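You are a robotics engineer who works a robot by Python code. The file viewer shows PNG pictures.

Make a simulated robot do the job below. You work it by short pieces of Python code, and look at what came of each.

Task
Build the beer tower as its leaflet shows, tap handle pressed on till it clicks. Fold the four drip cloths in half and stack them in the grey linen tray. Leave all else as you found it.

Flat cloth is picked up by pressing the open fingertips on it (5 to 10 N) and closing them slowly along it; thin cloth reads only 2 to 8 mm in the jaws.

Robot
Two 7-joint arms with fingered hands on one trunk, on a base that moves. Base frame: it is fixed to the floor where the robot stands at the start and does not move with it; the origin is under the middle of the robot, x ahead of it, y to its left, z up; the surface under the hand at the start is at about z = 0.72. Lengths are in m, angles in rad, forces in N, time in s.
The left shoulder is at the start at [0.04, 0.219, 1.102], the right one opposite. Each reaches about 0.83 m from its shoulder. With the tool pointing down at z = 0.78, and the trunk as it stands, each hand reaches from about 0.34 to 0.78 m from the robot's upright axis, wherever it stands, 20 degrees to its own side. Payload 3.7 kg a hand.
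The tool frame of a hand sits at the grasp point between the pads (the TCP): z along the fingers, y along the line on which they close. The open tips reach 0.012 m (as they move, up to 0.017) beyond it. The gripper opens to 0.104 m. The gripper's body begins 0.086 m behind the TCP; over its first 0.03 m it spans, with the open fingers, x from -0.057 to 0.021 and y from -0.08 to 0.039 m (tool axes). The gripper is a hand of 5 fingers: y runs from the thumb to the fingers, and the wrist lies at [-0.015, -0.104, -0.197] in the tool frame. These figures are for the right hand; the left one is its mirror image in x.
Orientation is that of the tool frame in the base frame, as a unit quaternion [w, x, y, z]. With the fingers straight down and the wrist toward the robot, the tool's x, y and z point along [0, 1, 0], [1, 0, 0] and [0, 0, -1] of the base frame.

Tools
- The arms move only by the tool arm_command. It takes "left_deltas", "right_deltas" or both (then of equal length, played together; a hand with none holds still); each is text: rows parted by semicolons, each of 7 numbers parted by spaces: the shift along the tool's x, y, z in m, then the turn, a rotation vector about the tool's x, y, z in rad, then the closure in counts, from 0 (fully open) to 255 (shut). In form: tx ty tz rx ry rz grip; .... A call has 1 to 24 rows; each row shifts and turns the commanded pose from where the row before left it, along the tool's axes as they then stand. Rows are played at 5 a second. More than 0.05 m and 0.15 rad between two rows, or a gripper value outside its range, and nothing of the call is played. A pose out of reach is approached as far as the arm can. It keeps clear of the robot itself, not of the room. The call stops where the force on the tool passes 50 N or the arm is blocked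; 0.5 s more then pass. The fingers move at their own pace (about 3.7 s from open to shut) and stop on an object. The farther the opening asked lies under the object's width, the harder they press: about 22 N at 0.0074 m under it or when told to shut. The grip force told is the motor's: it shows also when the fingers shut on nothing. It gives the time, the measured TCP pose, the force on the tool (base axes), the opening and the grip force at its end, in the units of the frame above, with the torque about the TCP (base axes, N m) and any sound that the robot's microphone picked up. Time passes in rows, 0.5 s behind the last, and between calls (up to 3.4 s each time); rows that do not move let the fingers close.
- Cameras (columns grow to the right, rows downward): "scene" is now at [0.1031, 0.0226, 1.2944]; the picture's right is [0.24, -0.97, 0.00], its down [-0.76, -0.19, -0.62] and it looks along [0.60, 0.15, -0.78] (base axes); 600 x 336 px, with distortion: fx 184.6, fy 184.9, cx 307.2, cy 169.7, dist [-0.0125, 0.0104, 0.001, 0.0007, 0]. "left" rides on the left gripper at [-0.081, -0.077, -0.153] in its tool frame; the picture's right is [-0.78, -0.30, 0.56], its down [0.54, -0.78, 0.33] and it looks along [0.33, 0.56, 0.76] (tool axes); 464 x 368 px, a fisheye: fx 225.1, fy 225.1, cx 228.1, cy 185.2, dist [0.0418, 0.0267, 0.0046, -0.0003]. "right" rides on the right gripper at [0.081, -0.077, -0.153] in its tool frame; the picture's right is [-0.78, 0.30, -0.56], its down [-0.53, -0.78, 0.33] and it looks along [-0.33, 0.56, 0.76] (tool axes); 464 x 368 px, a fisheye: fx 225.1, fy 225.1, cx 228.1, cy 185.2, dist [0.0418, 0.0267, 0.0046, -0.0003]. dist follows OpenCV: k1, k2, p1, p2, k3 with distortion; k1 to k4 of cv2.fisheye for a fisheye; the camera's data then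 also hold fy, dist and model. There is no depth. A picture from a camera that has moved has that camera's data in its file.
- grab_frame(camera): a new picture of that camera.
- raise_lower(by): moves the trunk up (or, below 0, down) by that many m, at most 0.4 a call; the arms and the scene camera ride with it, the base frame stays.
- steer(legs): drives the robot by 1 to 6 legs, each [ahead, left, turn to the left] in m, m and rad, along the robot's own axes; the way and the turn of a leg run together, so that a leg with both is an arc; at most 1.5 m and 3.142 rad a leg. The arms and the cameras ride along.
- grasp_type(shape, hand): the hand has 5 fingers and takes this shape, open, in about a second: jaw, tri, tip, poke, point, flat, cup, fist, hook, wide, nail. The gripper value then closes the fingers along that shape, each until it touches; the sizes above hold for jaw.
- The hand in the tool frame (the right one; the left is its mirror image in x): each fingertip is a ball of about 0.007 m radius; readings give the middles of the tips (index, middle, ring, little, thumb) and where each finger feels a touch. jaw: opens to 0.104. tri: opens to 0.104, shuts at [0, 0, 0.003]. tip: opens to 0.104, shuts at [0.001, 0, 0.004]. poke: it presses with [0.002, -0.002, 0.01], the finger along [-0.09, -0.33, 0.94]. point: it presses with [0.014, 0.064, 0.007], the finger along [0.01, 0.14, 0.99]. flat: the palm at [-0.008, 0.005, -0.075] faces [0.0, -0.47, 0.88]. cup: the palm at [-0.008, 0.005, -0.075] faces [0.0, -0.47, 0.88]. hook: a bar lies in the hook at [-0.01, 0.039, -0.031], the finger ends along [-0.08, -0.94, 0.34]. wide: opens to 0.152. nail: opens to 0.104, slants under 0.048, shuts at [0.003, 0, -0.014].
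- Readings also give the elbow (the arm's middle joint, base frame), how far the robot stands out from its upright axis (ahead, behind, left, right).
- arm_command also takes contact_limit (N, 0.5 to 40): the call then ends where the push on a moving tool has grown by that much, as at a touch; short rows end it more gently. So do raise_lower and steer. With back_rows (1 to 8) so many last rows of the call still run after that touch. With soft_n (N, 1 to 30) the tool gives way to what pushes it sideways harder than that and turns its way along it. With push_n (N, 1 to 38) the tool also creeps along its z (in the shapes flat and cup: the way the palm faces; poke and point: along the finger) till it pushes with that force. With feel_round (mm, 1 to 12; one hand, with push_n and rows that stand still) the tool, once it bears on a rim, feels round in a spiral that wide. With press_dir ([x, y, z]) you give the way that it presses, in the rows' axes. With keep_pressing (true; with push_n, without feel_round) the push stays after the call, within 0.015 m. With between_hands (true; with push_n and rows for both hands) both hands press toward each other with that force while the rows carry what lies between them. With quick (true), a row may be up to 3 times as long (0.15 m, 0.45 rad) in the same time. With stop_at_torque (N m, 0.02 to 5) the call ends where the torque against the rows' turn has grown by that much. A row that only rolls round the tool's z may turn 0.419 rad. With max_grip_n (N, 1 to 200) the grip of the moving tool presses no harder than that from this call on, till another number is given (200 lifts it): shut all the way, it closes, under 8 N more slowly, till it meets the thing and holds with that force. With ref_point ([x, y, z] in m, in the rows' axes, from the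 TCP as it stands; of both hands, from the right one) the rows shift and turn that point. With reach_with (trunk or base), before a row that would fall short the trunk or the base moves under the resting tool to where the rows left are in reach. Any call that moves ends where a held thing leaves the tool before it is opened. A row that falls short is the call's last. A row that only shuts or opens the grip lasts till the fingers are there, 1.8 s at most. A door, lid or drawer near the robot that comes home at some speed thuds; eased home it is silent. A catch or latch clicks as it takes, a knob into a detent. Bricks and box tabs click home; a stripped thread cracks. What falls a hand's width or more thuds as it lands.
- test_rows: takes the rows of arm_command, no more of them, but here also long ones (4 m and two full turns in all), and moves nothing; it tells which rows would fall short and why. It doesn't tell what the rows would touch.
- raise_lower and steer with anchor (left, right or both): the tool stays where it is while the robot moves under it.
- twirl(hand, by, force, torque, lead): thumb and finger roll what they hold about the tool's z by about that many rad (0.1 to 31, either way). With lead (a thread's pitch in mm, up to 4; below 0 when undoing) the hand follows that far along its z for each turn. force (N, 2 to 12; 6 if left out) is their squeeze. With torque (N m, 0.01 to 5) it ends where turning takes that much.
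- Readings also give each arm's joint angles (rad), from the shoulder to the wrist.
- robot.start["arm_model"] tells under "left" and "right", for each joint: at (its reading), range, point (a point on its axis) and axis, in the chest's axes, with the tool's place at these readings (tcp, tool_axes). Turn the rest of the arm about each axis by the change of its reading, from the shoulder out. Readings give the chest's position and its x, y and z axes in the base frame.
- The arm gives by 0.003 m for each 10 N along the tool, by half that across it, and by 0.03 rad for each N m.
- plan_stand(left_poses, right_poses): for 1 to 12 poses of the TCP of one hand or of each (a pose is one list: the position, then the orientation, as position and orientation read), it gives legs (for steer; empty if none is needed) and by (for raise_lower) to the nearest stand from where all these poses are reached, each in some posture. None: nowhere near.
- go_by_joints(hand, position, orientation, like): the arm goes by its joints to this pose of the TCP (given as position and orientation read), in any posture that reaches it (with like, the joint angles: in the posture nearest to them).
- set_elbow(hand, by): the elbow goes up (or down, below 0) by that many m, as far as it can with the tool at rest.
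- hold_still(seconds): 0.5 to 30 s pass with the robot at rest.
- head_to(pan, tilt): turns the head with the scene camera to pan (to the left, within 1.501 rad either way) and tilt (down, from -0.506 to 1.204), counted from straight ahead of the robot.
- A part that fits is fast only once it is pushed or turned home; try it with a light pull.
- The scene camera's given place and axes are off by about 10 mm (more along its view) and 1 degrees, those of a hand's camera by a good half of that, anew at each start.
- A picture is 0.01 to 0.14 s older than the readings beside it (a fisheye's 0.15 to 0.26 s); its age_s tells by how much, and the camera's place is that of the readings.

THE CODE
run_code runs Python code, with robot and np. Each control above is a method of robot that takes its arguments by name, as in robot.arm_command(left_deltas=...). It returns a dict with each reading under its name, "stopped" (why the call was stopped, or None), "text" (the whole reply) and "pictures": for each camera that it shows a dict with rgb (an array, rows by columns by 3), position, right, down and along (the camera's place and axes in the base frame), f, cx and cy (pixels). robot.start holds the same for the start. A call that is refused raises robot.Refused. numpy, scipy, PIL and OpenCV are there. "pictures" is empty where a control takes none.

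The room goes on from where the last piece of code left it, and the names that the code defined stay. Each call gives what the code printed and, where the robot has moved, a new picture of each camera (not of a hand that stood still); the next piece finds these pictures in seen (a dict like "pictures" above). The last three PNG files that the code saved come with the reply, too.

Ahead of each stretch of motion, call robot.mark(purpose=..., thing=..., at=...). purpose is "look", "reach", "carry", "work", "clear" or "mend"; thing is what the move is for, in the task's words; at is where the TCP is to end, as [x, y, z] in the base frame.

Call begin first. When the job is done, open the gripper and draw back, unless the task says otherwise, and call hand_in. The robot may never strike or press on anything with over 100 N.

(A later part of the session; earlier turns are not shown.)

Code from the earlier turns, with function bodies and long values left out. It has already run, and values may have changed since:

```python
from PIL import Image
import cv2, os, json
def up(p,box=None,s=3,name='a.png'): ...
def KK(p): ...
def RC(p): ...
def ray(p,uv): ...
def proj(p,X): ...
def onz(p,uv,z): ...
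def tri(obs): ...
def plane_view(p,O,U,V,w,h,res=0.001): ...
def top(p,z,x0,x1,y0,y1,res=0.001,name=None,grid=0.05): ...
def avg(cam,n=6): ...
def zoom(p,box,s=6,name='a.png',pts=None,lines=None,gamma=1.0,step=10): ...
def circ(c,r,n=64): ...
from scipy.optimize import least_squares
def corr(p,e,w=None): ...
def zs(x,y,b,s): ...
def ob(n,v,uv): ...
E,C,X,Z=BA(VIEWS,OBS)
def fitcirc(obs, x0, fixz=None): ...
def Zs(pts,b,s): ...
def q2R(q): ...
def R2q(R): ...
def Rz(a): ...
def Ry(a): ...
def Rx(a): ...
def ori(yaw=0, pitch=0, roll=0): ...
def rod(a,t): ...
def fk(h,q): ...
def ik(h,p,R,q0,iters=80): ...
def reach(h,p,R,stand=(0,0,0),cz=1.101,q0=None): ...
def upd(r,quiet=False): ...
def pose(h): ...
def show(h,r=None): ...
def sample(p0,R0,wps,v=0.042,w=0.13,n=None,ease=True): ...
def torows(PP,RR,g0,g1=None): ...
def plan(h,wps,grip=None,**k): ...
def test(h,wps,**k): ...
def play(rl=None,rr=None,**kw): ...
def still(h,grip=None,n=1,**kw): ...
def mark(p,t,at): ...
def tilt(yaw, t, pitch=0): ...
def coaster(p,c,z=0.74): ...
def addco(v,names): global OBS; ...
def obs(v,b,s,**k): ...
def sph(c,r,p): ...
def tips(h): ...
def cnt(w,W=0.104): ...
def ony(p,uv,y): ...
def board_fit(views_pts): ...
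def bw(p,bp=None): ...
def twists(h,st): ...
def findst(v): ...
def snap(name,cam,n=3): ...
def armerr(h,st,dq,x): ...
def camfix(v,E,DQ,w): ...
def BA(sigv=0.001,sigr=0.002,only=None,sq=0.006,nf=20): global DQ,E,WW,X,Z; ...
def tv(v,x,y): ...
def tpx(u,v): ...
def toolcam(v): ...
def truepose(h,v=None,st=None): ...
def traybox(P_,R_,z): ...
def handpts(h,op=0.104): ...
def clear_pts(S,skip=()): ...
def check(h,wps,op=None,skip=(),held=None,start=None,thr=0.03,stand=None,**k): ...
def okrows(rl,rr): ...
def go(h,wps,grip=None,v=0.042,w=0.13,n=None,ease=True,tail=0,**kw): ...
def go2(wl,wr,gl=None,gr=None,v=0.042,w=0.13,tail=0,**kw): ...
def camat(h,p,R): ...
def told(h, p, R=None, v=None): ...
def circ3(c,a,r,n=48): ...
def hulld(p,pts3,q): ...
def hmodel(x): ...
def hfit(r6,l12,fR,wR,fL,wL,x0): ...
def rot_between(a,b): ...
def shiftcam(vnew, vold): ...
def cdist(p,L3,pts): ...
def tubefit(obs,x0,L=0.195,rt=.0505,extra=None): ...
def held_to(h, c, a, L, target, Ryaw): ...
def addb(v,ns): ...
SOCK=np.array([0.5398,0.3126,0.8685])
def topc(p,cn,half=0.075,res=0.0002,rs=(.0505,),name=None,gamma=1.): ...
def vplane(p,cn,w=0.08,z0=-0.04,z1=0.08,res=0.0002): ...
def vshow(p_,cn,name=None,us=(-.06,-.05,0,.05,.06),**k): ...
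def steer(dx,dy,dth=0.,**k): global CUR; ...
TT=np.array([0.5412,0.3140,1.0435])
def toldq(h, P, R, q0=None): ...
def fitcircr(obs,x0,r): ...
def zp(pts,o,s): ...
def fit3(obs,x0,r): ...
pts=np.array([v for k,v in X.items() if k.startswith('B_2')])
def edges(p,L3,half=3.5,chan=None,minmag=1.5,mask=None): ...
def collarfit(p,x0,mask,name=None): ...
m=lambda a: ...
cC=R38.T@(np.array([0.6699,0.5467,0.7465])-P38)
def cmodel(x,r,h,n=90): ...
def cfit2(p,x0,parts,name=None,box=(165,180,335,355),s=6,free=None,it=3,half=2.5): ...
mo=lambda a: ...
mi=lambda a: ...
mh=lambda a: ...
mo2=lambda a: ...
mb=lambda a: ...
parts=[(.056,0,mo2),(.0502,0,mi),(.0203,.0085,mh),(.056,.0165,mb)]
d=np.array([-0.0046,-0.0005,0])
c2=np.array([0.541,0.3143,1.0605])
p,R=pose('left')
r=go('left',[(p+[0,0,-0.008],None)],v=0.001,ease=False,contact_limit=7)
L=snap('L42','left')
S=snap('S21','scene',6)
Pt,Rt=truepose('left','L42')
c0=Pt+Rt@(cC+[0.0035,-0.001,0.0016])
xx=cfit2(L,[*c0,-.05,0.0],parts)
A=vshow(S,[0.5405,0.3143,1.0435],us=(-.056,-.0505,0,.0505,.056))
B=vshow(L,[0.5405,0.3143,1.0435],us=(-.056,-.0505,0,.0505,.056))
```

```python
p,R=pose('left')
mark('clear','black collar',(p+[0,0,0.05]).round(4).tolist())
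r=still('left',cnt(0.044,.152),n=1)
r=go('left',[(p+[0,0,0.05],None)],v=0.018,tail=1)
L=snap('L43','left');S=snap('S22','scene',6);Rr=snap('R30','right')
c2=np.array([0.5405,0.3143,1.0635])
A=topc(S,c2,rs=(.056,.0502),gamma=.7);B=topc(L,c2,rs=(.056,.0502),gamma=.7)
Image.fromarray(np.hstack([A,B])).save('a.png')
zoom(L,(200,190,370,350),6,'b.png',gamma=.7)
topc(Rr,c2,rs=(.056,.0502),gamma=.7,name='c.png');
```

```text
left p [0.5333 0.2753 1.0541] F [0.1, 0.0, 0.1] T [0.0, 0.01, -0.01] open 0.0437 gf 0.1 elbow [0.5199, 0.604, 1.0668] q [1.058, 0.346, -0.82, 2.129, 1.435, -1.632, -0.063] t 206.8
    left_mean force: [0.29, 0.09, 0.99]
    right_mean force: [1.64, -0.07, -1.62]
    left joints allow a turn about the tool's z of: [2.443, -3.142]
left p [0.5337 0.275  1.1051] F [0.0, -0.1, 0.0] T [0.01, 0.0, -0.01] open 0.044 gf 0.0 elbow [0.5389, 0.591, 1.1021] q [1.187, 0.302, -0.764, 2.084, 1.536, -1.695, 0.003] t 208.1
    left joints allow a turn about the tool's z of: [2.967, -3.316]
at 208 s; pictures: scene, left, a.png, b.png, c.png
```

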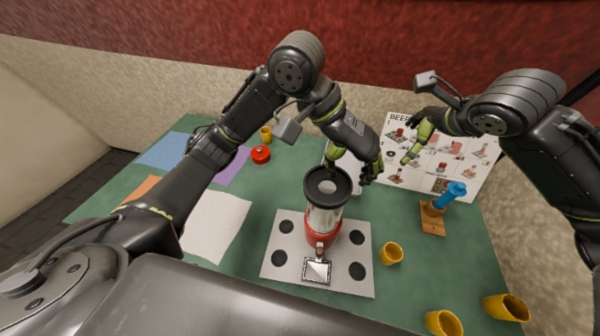

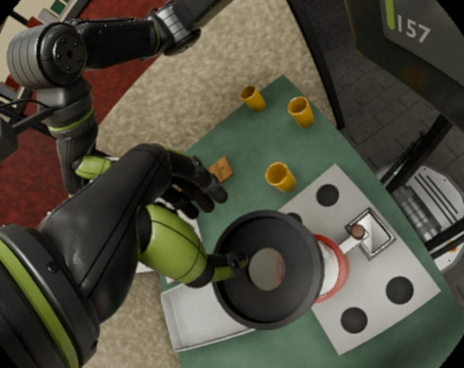

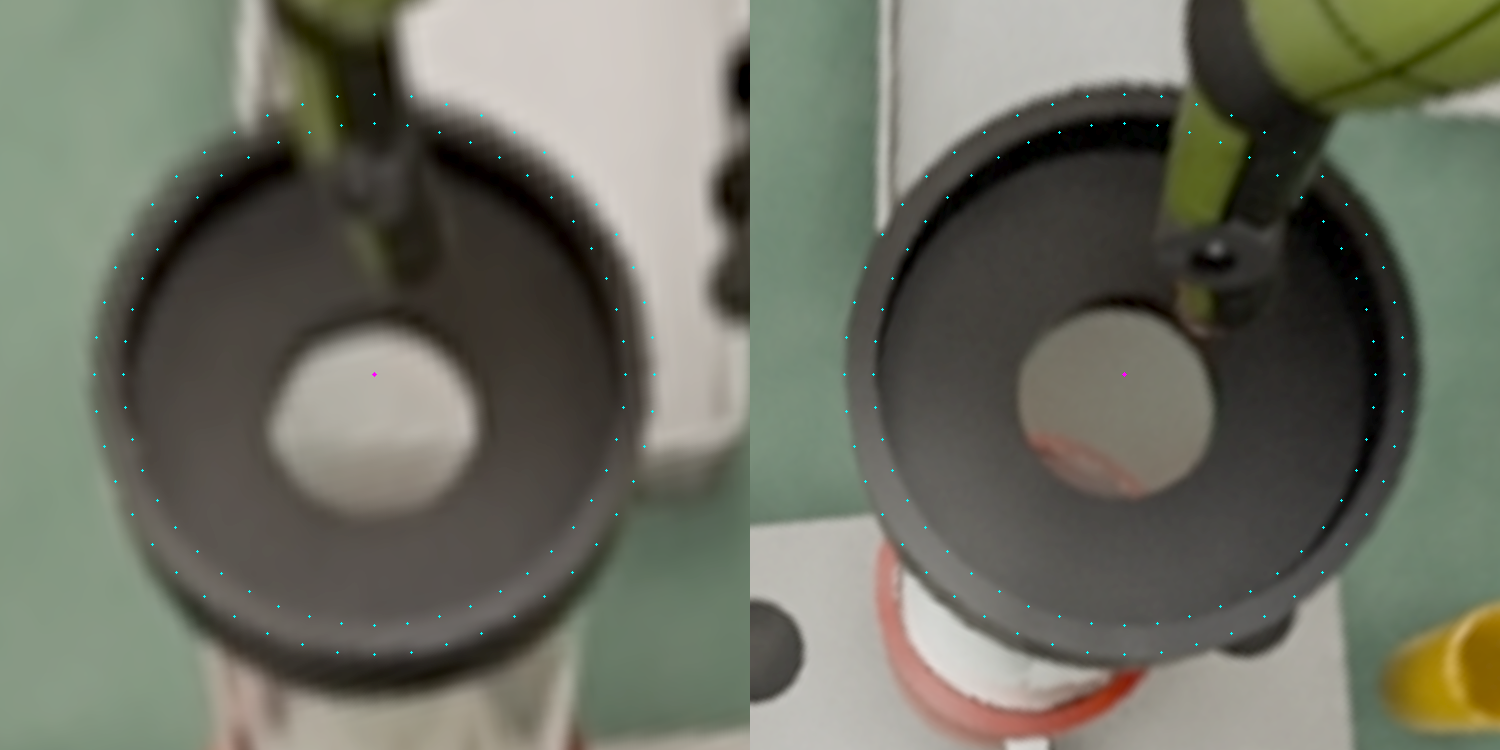

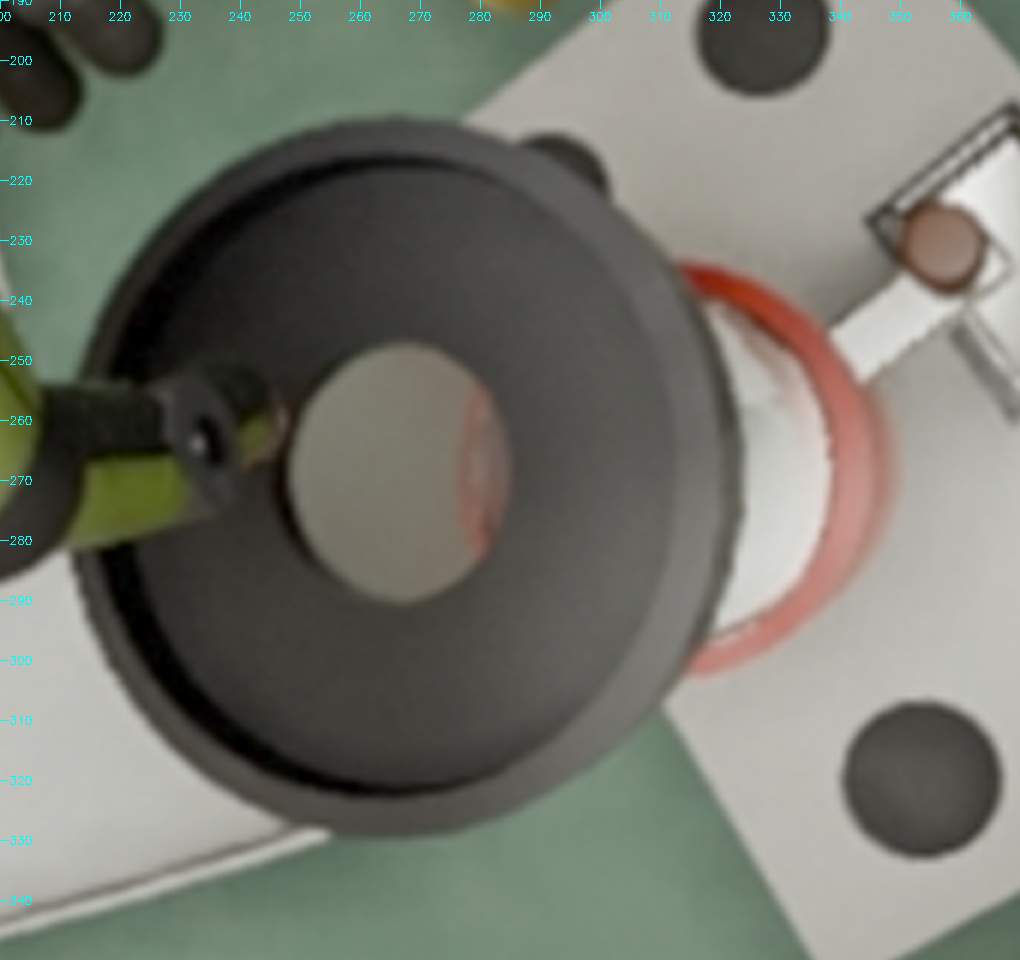

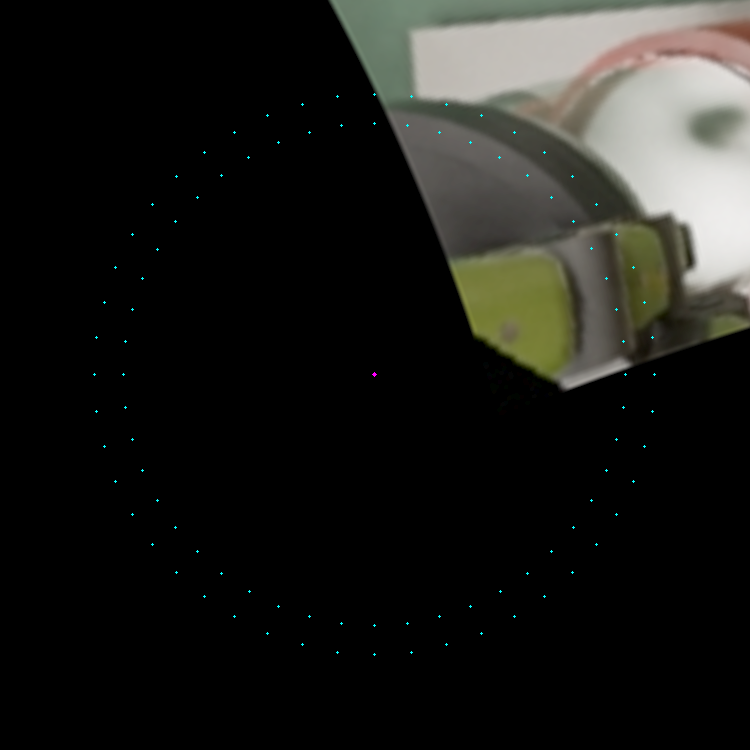

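```python
L=snap('L43','left',6)
mo3=lambda a:not(a[0]<235 and 250<a[1]<287) and not(a[0]>305 and 228<a[1]<312)
mi3=lambda a:a[0]<280 and not(250<a[1]<287)
parts3=[(.056,0,mo3),(.0502,0,mi3),(.0203,.0098,lambda a:a[0]>262)]
print(cfit2(L,[.5385,.314,1.068,0,0],parts3,'a.png',box=(200,190,370,350)))
print('ref L37',cfit2(C['L37'],[.6689,.5491,.7465,0,0],[(.056,0,lambda a:not(a[0]<235 and a[1]<292) and not(a[0]>300 and 222<a[1]<318)),(.0502,0,lambda a:a[0]<275 and (a[1]>290 or a[0]>245)),(.0203,.0098,lambda a:a[0]>256)]))
print('ref L36',cfit2(C['L36'],[.6691,.5492,.7465,0,0],[(.056,0,lambda a:not(a[0]<243 and a[1]<270) and not(a[0]>308 and 232<a[1]<318)),(.0502,0,lambda a:a[0]<285 and (a[1]>270 or a[0]>252)),(.0203,.0098,lambda a:a[0]>270)]))
zoom(L,(280,140,464,368),5,'b.png',pts=proj(L,pts),lines=[circ(X[k],.0275) for k in X if k.startswith('B_2_c')]+[circ([SOCK[0],SOCK[1],.8685],.06)])
zoom(Rr,(0,255,70,330),12,'c.png',gamma=.7,lines=[circ(c2,.056),circ(c2-[0,0,.019],.056)]);
```

```text
(array([ 0.538 ,  0.3145,  1.0682, -0.0429,  0.025 ]), 0.31, [60, 45, 49], [0.02, -0.09, 0.19])
ref L37 (array([ 0.6683,  0.5483,  0.7453, -0.0236, -0.0335]), 0.35, [46, 32, 47], [0.03, -0.16, 0.17])
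ref L36 (array([ 0.6683,  0.5486,  0.7463, -0.0269, -0.0281]), 0.28, [55, 40, 46], [0.0, -0.12, 0.18])
at 208 s; pictures: a.png, b.png, c.png
```

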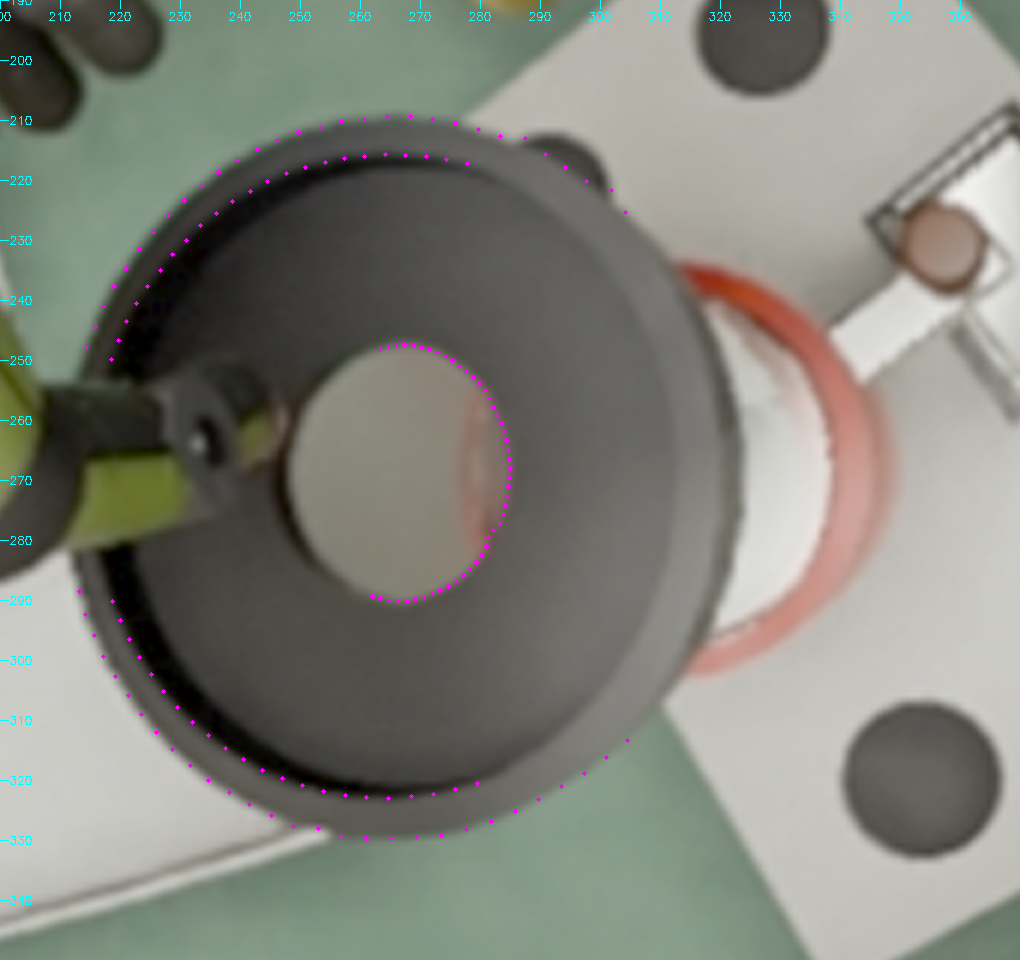

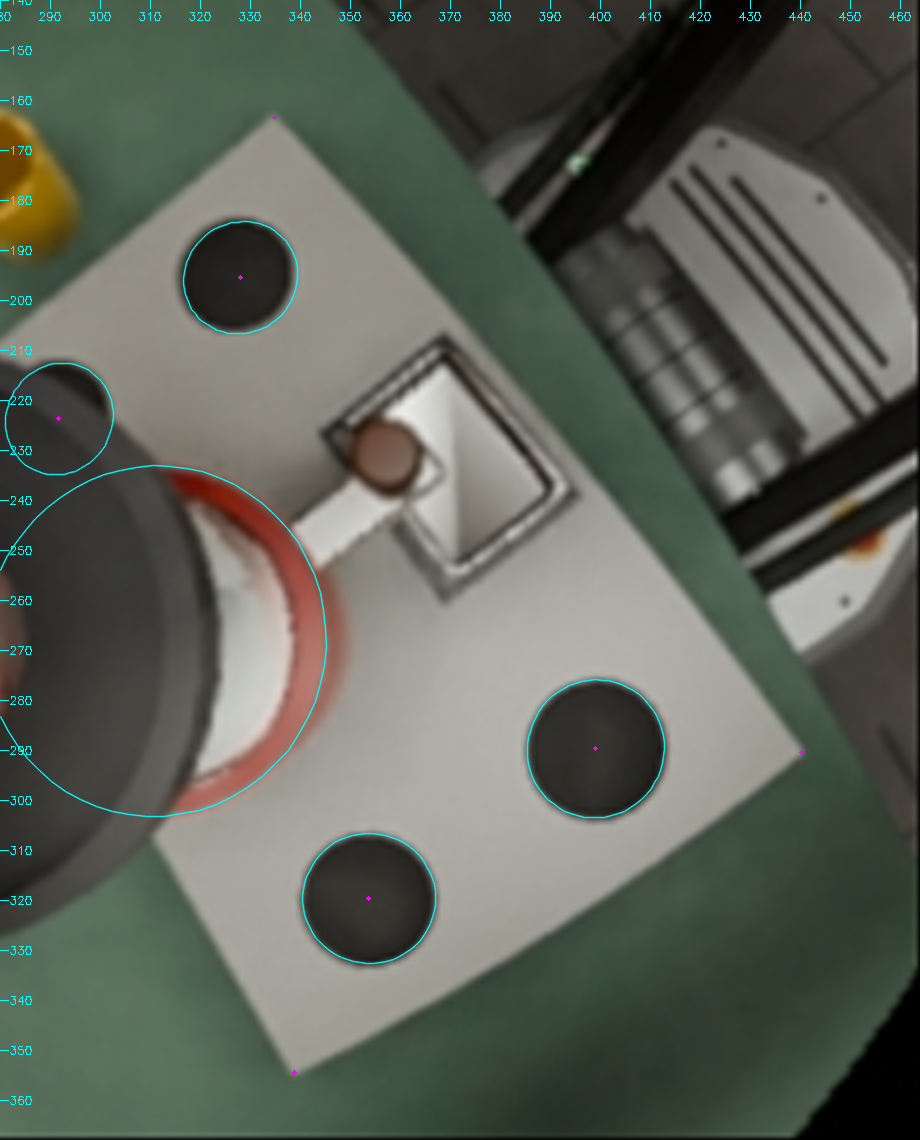

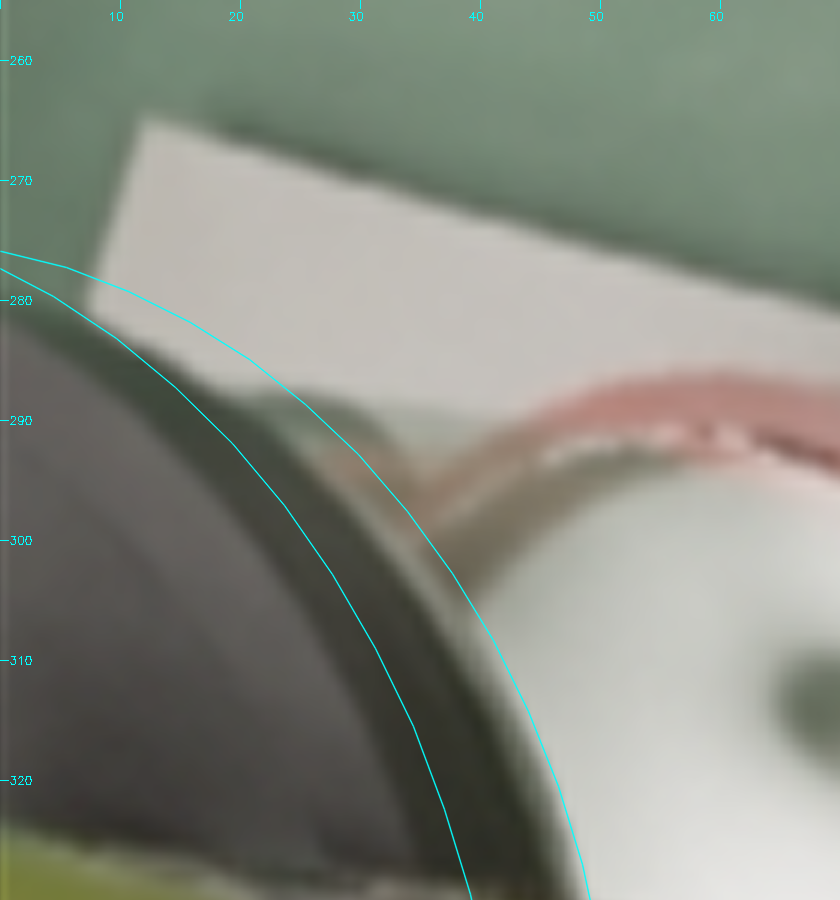

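```python
Rr=snap('R30','right',8)
A=zoom(C['R27'],(0,270,62,345),12,None,gamma=.8,lines=[circ(TT,.0505)]);B=zoom(Rr,(0,270,62,345),12,None,gamma=.8,lines=[circ(TT,.0505)])
Image.fromarray(np.hstack([A,B])).save('a.png')
print(C['R27']['position'],Rr['position'])
e1=edges(Rr,circ([.538,.3145,1.068],.056,200),2.,mask=lambda a:4<a[0]<40 and 280<a[1]<324,minmag=2)
e2=edges(Rr,circ([.538,.3145,1.049],.056,200),2.,mask=lambda a:4<a[0]<50 and 280<a[1]<324,minmag=2)
zoom(Rr,(0,270,62,345),12,'b.png',gamma=.6,pts=np.vstack([e1,e2]))
S=snap('S22','scene',8)
A=zoom(C['S17'],(298,155,358,225),12,None,gamma=.8,lines=[circ(TT,.0505)]);B=zoom(S,(298,155,358,225),12,None,gamma=.8,lines=[circ(TT,.0505)])
Image.fromarray(np.hstack([A,B])).save('c.png')
es=edges(S,circ([.539,.3145,1.066],.056,90),1.75,mask=lambda a:a[1]<190 and not(318<a[0]<335),minmag=2)
eb=edges(S,circ([.539,.3145,1.047],.056,90),1.75,mask=lambda a:a[1]>196,minmag=2)
eh=edges(S,circ([.539,.3145,1.056],.0203,40),1.75,mask=lambda a:a[1]>183,minmag=2)
f=lambda x:np.r_[cdist(Rr,circ(x,.056,300),e1),cdist(Rr,circ(x-[0,0,.019],.056,300),e2),cdist(S,circ(x,.056,300),es),cdist(S,circ(x-[0,0,.019],.056,300),eb),cdist(S,circ(x-[0,0,.0098],.0203,300),eh)]
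so=least_squares(f,[.539,.3145,1.066],x_scale=.001,loss='soft_l1',f_scale=.3);print(so.x,np.sqrt(np.mean(so.fun**2)),len(e1),len(e2),len(es),len(eb),len(eh));print(so.fun.round(1))
```

```text
[0.6195 0.1948 1.2577] [0.6197 0.1939 1.2577]
[0.5381 0.3148 1.0657] 0.371684785643813 22 31 43 33 23
[ 0.1  0.   0.1  0.1  0.1  0.   0.   0.1  0.1  0.   0.   0.  -0.   0.  -0.  -0.1 -0.1  0.   0.  -0.  -0.1 -0.2 -0.3 -0.4  0.3  0.2  0.2  0.3  0.3  0.3  0.1
  0.1  0.1  0.1  0.   0.  -0.1 -0.1 -0.1 -0.1 -0.1 -0.1  0.   0.1  0.1 -0.2 -0.5 -0.4 -0.4 -0.5 -0.6 -0.5 -0.2 -0.2 -0.2  0.   0.   0.1  0.  -0.1 -0.1  0.
 -0.  -0.  -0.1 -0.1 -0.1 -0.1 -0.1 -0.2 -0.2 -0.3 -0.2  0.1  0.4 -0.4 -0.4 -0.4 -0.4 -0.3 -0.2 -0.2 -0.2 -0.2 -0.3 -0.3 -0.2 -0.2 -0.2 -0.2 -0.2 -0.2 -0.1
 -0.1 -0.1 -0.1 -0.5 -0.5 -0.6 -0.7 -0.7 -0.7 -0.6 -0.6 -0.6 -0.6 -0.6 -0.7 -0.8 -0.9 -0.9 -0.9 -0.9 -0.9 -0.8 -0.8 -0.7 -0.7 -0.7 -0.6 -0.7 -0.7 -0.6 -0.5
 -0.4 -0.3 -0.2  0.7  0.6 -0.2  0.3  0.4  0.3  0.2  0.2  0.1  0.1 -0.  -0.1 -0.2 -0.   0.1  0.2  0.2  0.2  0.2  0.3  0.2  0.1 -0.2 -0.4 -0.6]
at 208 s; pictures: a.png, b.png, c.png
```

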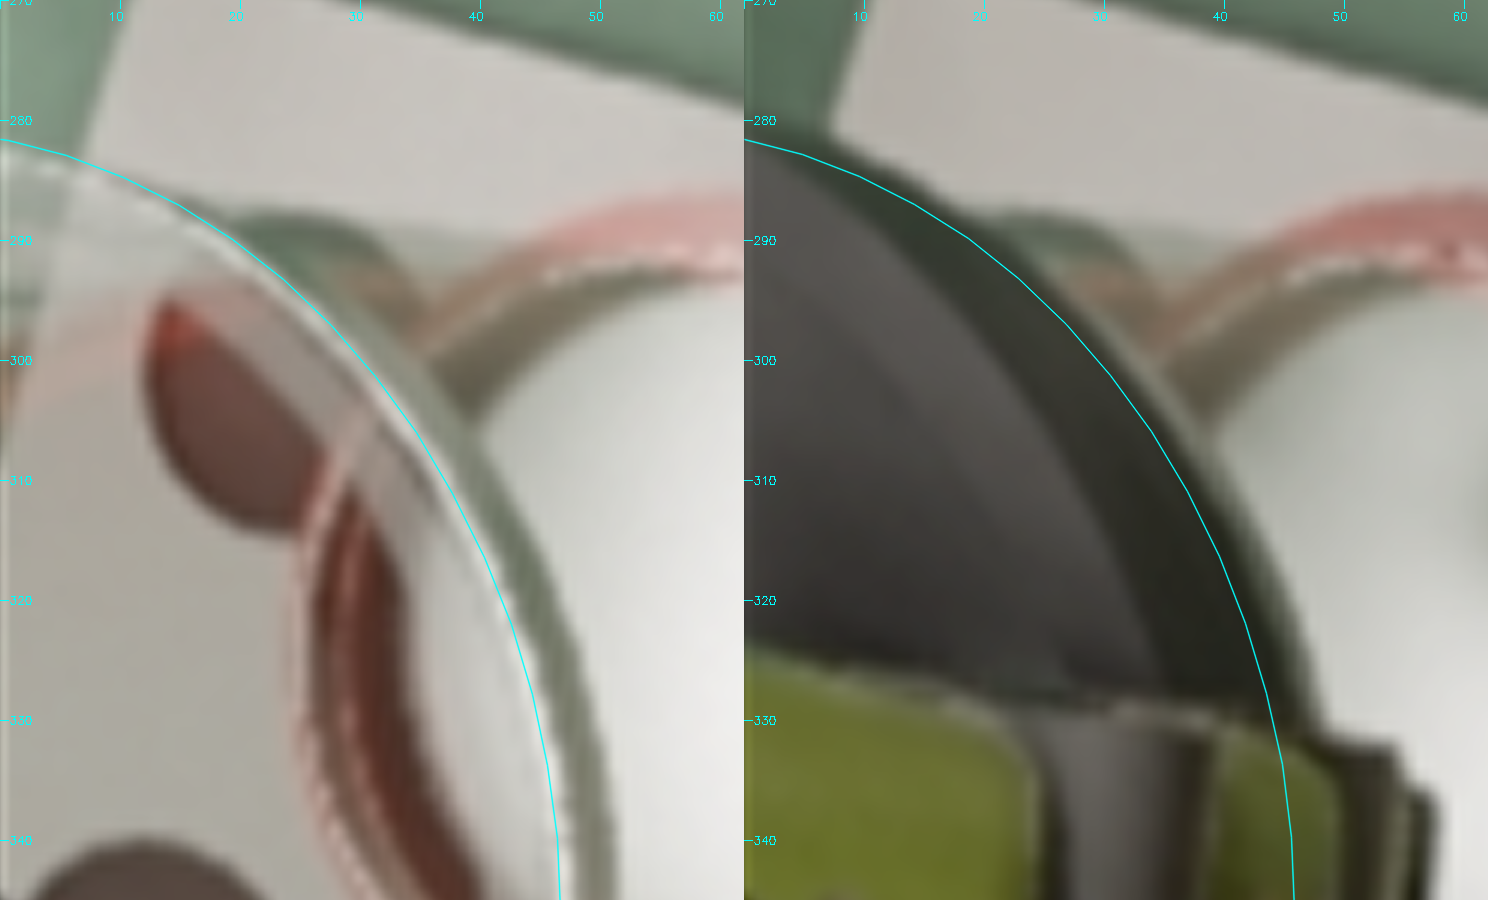

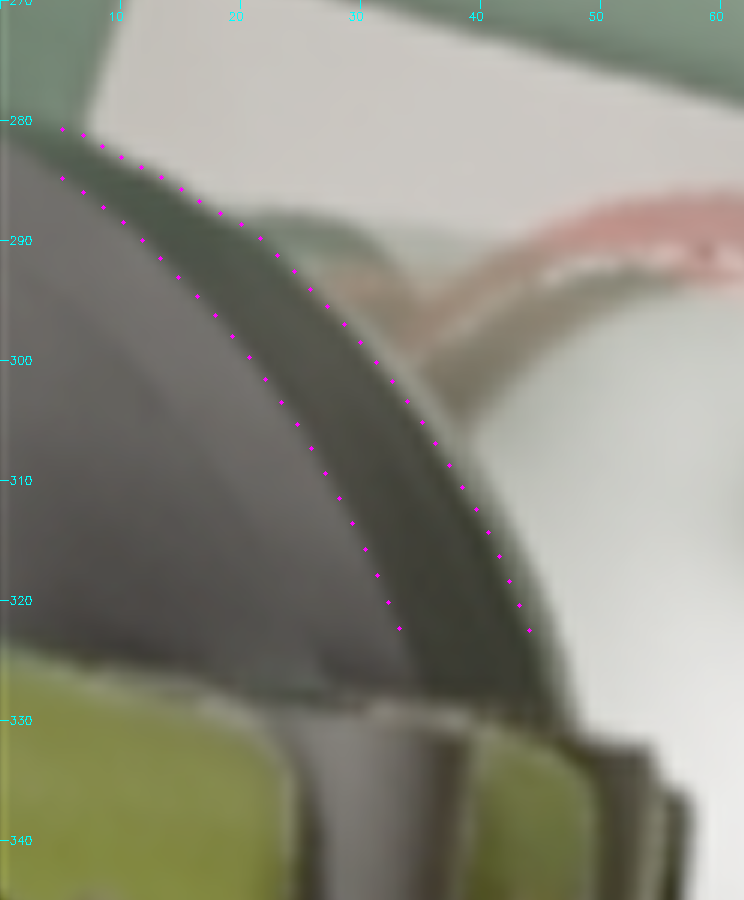

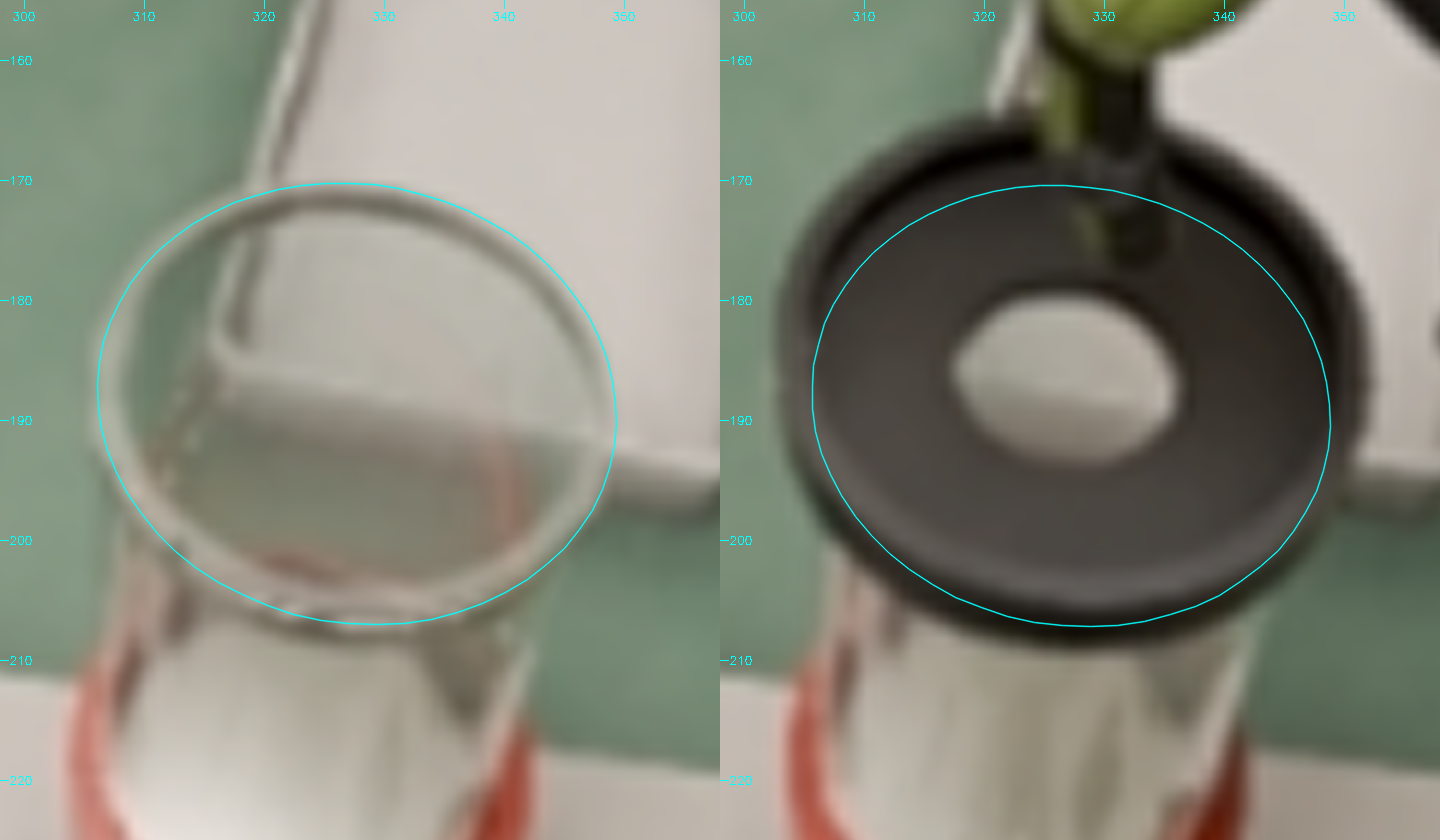

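```python
def f(x):
    y=np.r_[x[:3],x[4:6]]
    return np.r_[cdist(Rr,cmodel(y,.056,0,300),e1),cdist(Rr,cmodel(y,.056,x[3],300),e2),cdist(S,cmodel(y,.056+x[6],0,300),es),cdist(S,cmodel(y,.056+x[6],x[3],300),eb),cdist(S,cmodel(y,.0203-x[6],.0098,300),eh),cdist(L,cmodel(y,.056,0,300),eL)]
eL=edges(L,cmodel([0.538,0.3145,1.0682,-0.0429,0.025],.056,0),2,mask=mo3,minmag=3)
so=least_squares(f,[.539,.3145,1.066,.019,0,0,0],x_scale=[.001]*4+[.02,.02,.001],loss='soft_l1',f_scale=.3);print(so.x.round(4),np.sqrt(np.mean(so.fun**2)))
# tube rim, bright line in the right view and the grey ring in the scene view
tr=zp([(20,158),(80,178),(150,208),(215,245),(290,305),(355,375),(420,460),(480,560),(525,660),(555,770),(568,860)],(0,270),12)
ts=zp([(105,390),(130,305),(190,238),(270,200),(350,192),(440,210),(520,260),(580,335),(607,420),(590,510),(530,575),(450,608),(370,615),(280,595),(200,548),(135,470)],(298,155),12)
g=lambda x:np.r_[cdist(C['R27'],circ(x[:3],.0503,300),tr),cdist(C['S17'],circ(x[:3],x[3],300),ts)]
so=least_squares(g,[*TT,.0485],x_scale=.001);print(so.x.round(4),np.sqrt(np.mean(so.fun**2)))
zoom(S,(420,170,490,245),12,'a.png',gamma=.8)
zoom(S,(240,135,285,175),16,'b.png',gamma=.8)
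zoom(Rr,(0,120,40,180),14,'c.png',gamma=.8)
print({k:np.round(v,4) for k,v in X.items() if not k.startswith('B_')})
```

```text
[ 0.5384  0.3141  1.0693  0.0212  0.0214 -0.0202 -0.0012] 0.4879250778482744
[0.5403 0.3129 1.0441 0.0482] 0.3651894122214642
{'F_fl': array([0.4489, 0.3869, 0.7443]), 'F_fr': array([0.4485, 0.299 , 0.7445]), 'F_nr': array([0.3807, 0.2996, 0.7442]), 'F_nl': array([0.3808, 0.387 , 0.7443]), 'T_w_fr': array([0.6052, 0.6177, 0.72  ]), 'T_leafBL': array([0.8327, 0.1536, 0.7202]), 'cupA': array([0.5158, 0.0795, 0.7988]), 'lidk': array([0.8498, 0.6802, 0.7727]), 'cupD': array([0.965 , 0.6876, 0.795 ]), 'trayFL': array([1.0272, 0.3682, 0.7595]), 'baseTop': array([0.5387, 0.3422, 0.8642]), 'T_w_nr': array([0.3531, 0.6309, 0.7201]), 'T_w_nl': array([0.3653, 0.8825, 0.7201]), 'T_o_nr': array([0.3589, 0.9103, 0.7201]), 'cupB': array([ 0.3724, -0.0526,  0.7988]), 'cupC': array([ 0.4548, -0.2241,  0.7964]), 'tubeTop': array([ 0.5034, -0.1005,  0.9143]), 'coreTop': array([ 0.7359, -0.0955,  0.9158]), 'standNL': array([ 0.6423, -0.0547,  0.7263]), 'leafRed': array([ 0.8505, -0.1569,  0.7735]), 'leafY1': array([ 0.8489, -0.1932,  0.7754]), 'leafY2': array([ 0.8341, -0.1933,  0.7469]), 'leafTop': array([0.867 , 0.039 , 0.7905]), 'd1': array([0.69  , 0.5859, 0.7396]), 'd2': array([0.7425, 0.5351, 0.7469]), 'd3': array([0.7081, 0.4935, 0.7405]), 'd4': array([0.6502, 0.5443, 0.7355]), 'collar': array([0.8595, 0.5268, 0.7432]), 'standFL': array([ 0.7754, -0.0569,  0.7269]), 'handleTop': array([ 0.6646, -0.0942,  0.7931]), 'pinTop': array([0.4409, 0.3027, 0.8362])}
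at 208 s; pictures: a.png, b.png, c.png
```

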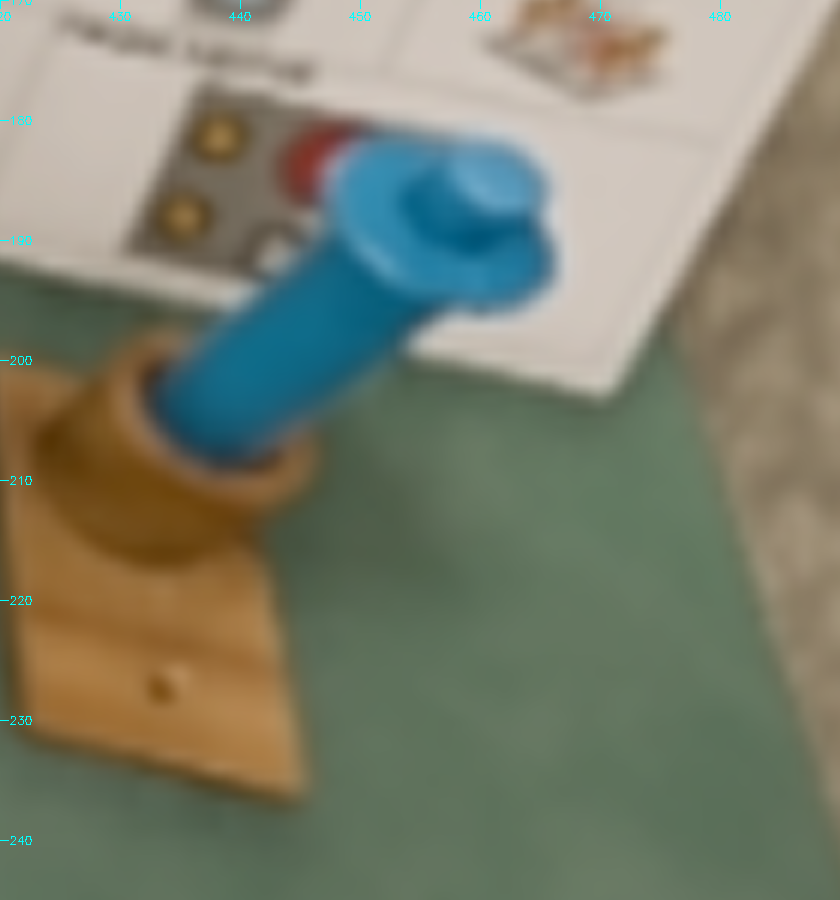

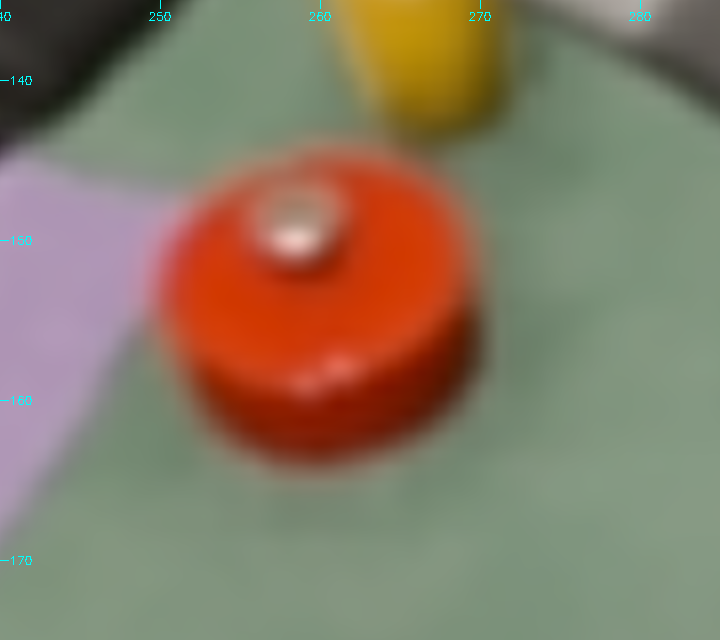

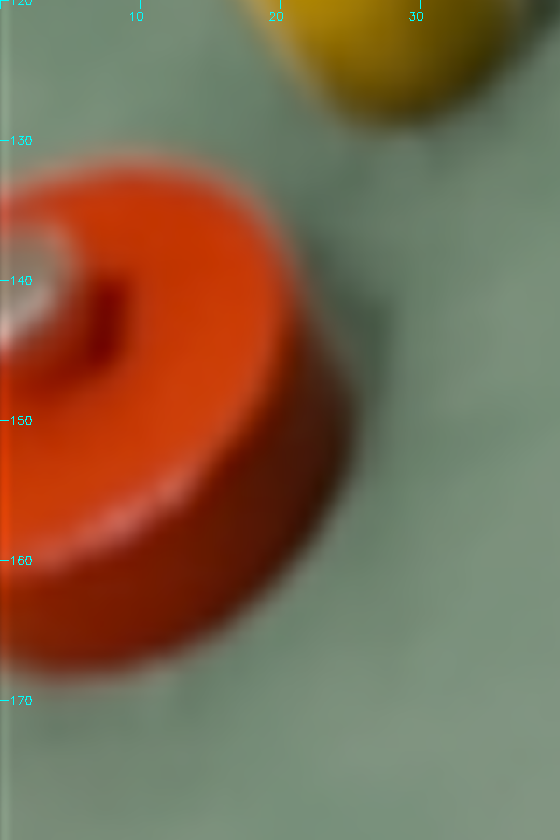

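```python
ims=[]
for v in C:
    p_=C[v]
    if v in('L31','L32','S15','R26','L33') or int(v[1:])>30: continue
    c=np.array([0.8595,0.5268,0.735]);d=c-p_['position'];
    if d@p_['along']<0: continue
    q=proj(p_,c)[0];H,W=p_['rgb'].shape[:2]
    if 15<q[0]<W-15 and 15<q[1]<H-15:
        el=np.degrees(np.arcsin(-d[2]/np.linalg.norm(d)));print(v,q.round(),round(np.linalg.norm(d),2),round(el))
        ims.append((el,v,q,np.linalg.norm(d)))
ims.sort(key=lambda t:t[0]+t[3]*40)
out=[]
for el,v,q,dd in ims[:6]:
    w=int(0.085/dd*240);im=zoom(C[v],(q[0]-w,q[1]-w,q[0]+w,q[1]+w),250/w,None,gamma=.6);im=cv2.resize(im,(500,500));cv2.putText(im,v,(200,480),0,1,(255,255,0),2);out.append(im)
Image.fromarray(np.vstack([np.hstack(out[:3]),np.hstack(out[3:6])])).save('a.png')
```

```text
S0 [249. 108.] 1.09 32
L0 [203.  77.] 0.77 28
S1 [290. 138.] 1.01 42
L1 [285.  60.] 0.77 37
R1 [45. 79.] 0.7 47
L2 [209. 177.] 0.36 25
S2 [289. 138.] 1.01 42
L3 [204. 123.] 0.33 22
L4 [180. 117.] 0.32 17
S3 [289. 138.] 1.01 42
R3 [44. 79.] 0.71 47
L10 [190. 352.] 0.72 16
S4 [289. 137.] 1.01 42
L11 [143. 244.] 0.51 35
R6 [195.  53.] 0.63 32
L12 [143. 244.] 0.51 35
S5 [289. 138.] 1.01 42
R7 [187.  67.] 0.63 29
L13 [143. 244.] 0.51 35
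L14 [143. 244.] 0.51 35
L15 [143. 244.] 0.51 35
S6 [289. 138.] 1.01 42
R16 [187. 205.] 0.69 42
L16 [143. 244.] 0.51 35
S7 [289. 138.] 1.01 42
R17 [190. 205.] 0.68 41
L17 [143. 244.] 0.51 35
S8 [289. 138.] 1.01 42
L18 [143. 244.] 0.51 35
R18 [189. 204.] 0.67 41
S9 [289. 138.] 1.01 42
L19 [143. 244.] 0.51 35
R19 [190. 205.] 0.67 41
L20 [143. 244.] 0.51 35
R20 [190. 204.] 0.67 41
L21 [143. 244.] 0.51 35
R21 [190. 204.] 0.67 40
L22 [143. 244.] 0.51 35
R22 [190. 204.] 0.67 40
S10 [290. 138.] 1.01 42
L23 [143. 244.] 0.51 35
R23 [194. 205.] 0.68 40
S11 [289. 138.] 1.01 42
L24 [143. 244.] 0.51 35
S12 [289. 138.] 1.01 42
L25 [143. 244.] 0.51 35
L26 [143. 244.] 0.51 35
S13 [289. 138.] 1.01 42
R24 [ 64. 119.] 0.75 44
S14 [291. 159.] 0.9 49
L27 [191. 219.] 0.41 45
R25 [ 53. 162.] 0.66 52
L28 [251. 230.] 0.23 61
L29 [228. 229.] 0.19 54
L30 [245. 231.] 0.22 59
S16 [291. 158.] 0.9 49
R27 [ 53. 162.] 0.66 52
S17 [291. 158.] 0.9 49
S18 [291. 158.] 0.9 49
R28 [ 53. 162.] 0.66 52
S19 [290. 159.] 0.9 49
R29 [ 53. 162.] 0.66 52
S20 [290. 159.] 0.9 49
S21 [290. 159.] 0.9 49
S22 [290. 159.] 0.9 49
R30 [ 53. 162.] 0.66 52
at 208 s; pictures: a.png
```

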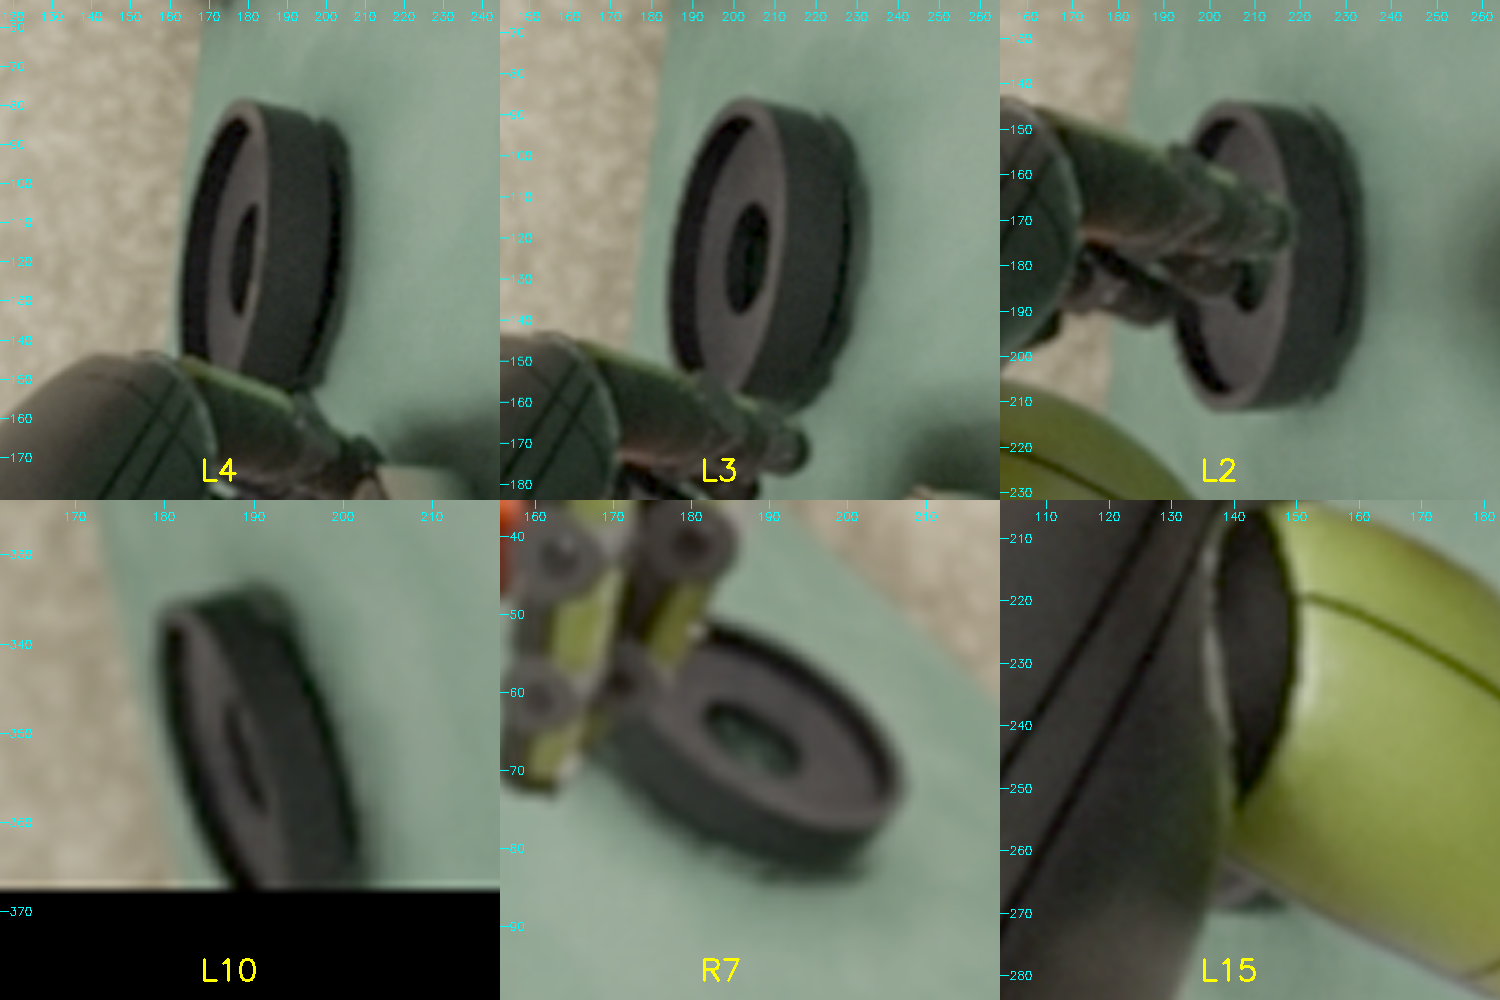

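```python
res={}
for v,box in [('L4',(155,80,215,160)),('L3',(180,82,240,162))]:
    p_=C[v];x=np.array([0.8595,0.5268,0.7467])
    zoom(p_,box,12,{'L4':'a.png','L3':'b.png'}[v],gamma=.5,lines=None)
    print(v,p_['position'],[(h,proj(p_,circ(x-[0,0,h],.056,200))[:,0].max().round(1)) for h in (0,.018,.02,.022,.0264)],proj(p_,circ(x,.056,200))[:,0].min().round(1),proj(p_,circ(x,.056,200))[:,1].min().round(1),[(r_,proj(p_,circ(x-[0,0,.0264],r_,200))[:,0].max().round(1)) for r_ in(.042,.0445,.05)])
```

```text
L4 [0.5597 0.5695 0.8269] [(0, np.float64(186.5)), (0.018, np.float64(201.0)), (0.02, np.float64(202.6)), (0.022, np.float64(204.2)), (0.0264, np.float64(207.6))] 162.1 74.6 [(0.042, np.float64(202.7)), (0.0445, np.float64(203.6)), (0.05, np.float64(205.4))]
L3 [0.5563 0.5639 0.8606] [(0, np.float64(213.9)), (0.018, np.float64(226.9)), (0.02, np.float64(228.3)), (0.022, np.float64(229.7)), (0.0264, np.float64(232.7))] 183.6 83.1 [(0.042, np.float64(227.2)), (0.0445, np.float64(228.1)), (0.05, np.float64(230.3))]
at 208 s; pictures: a.png, b.png
```

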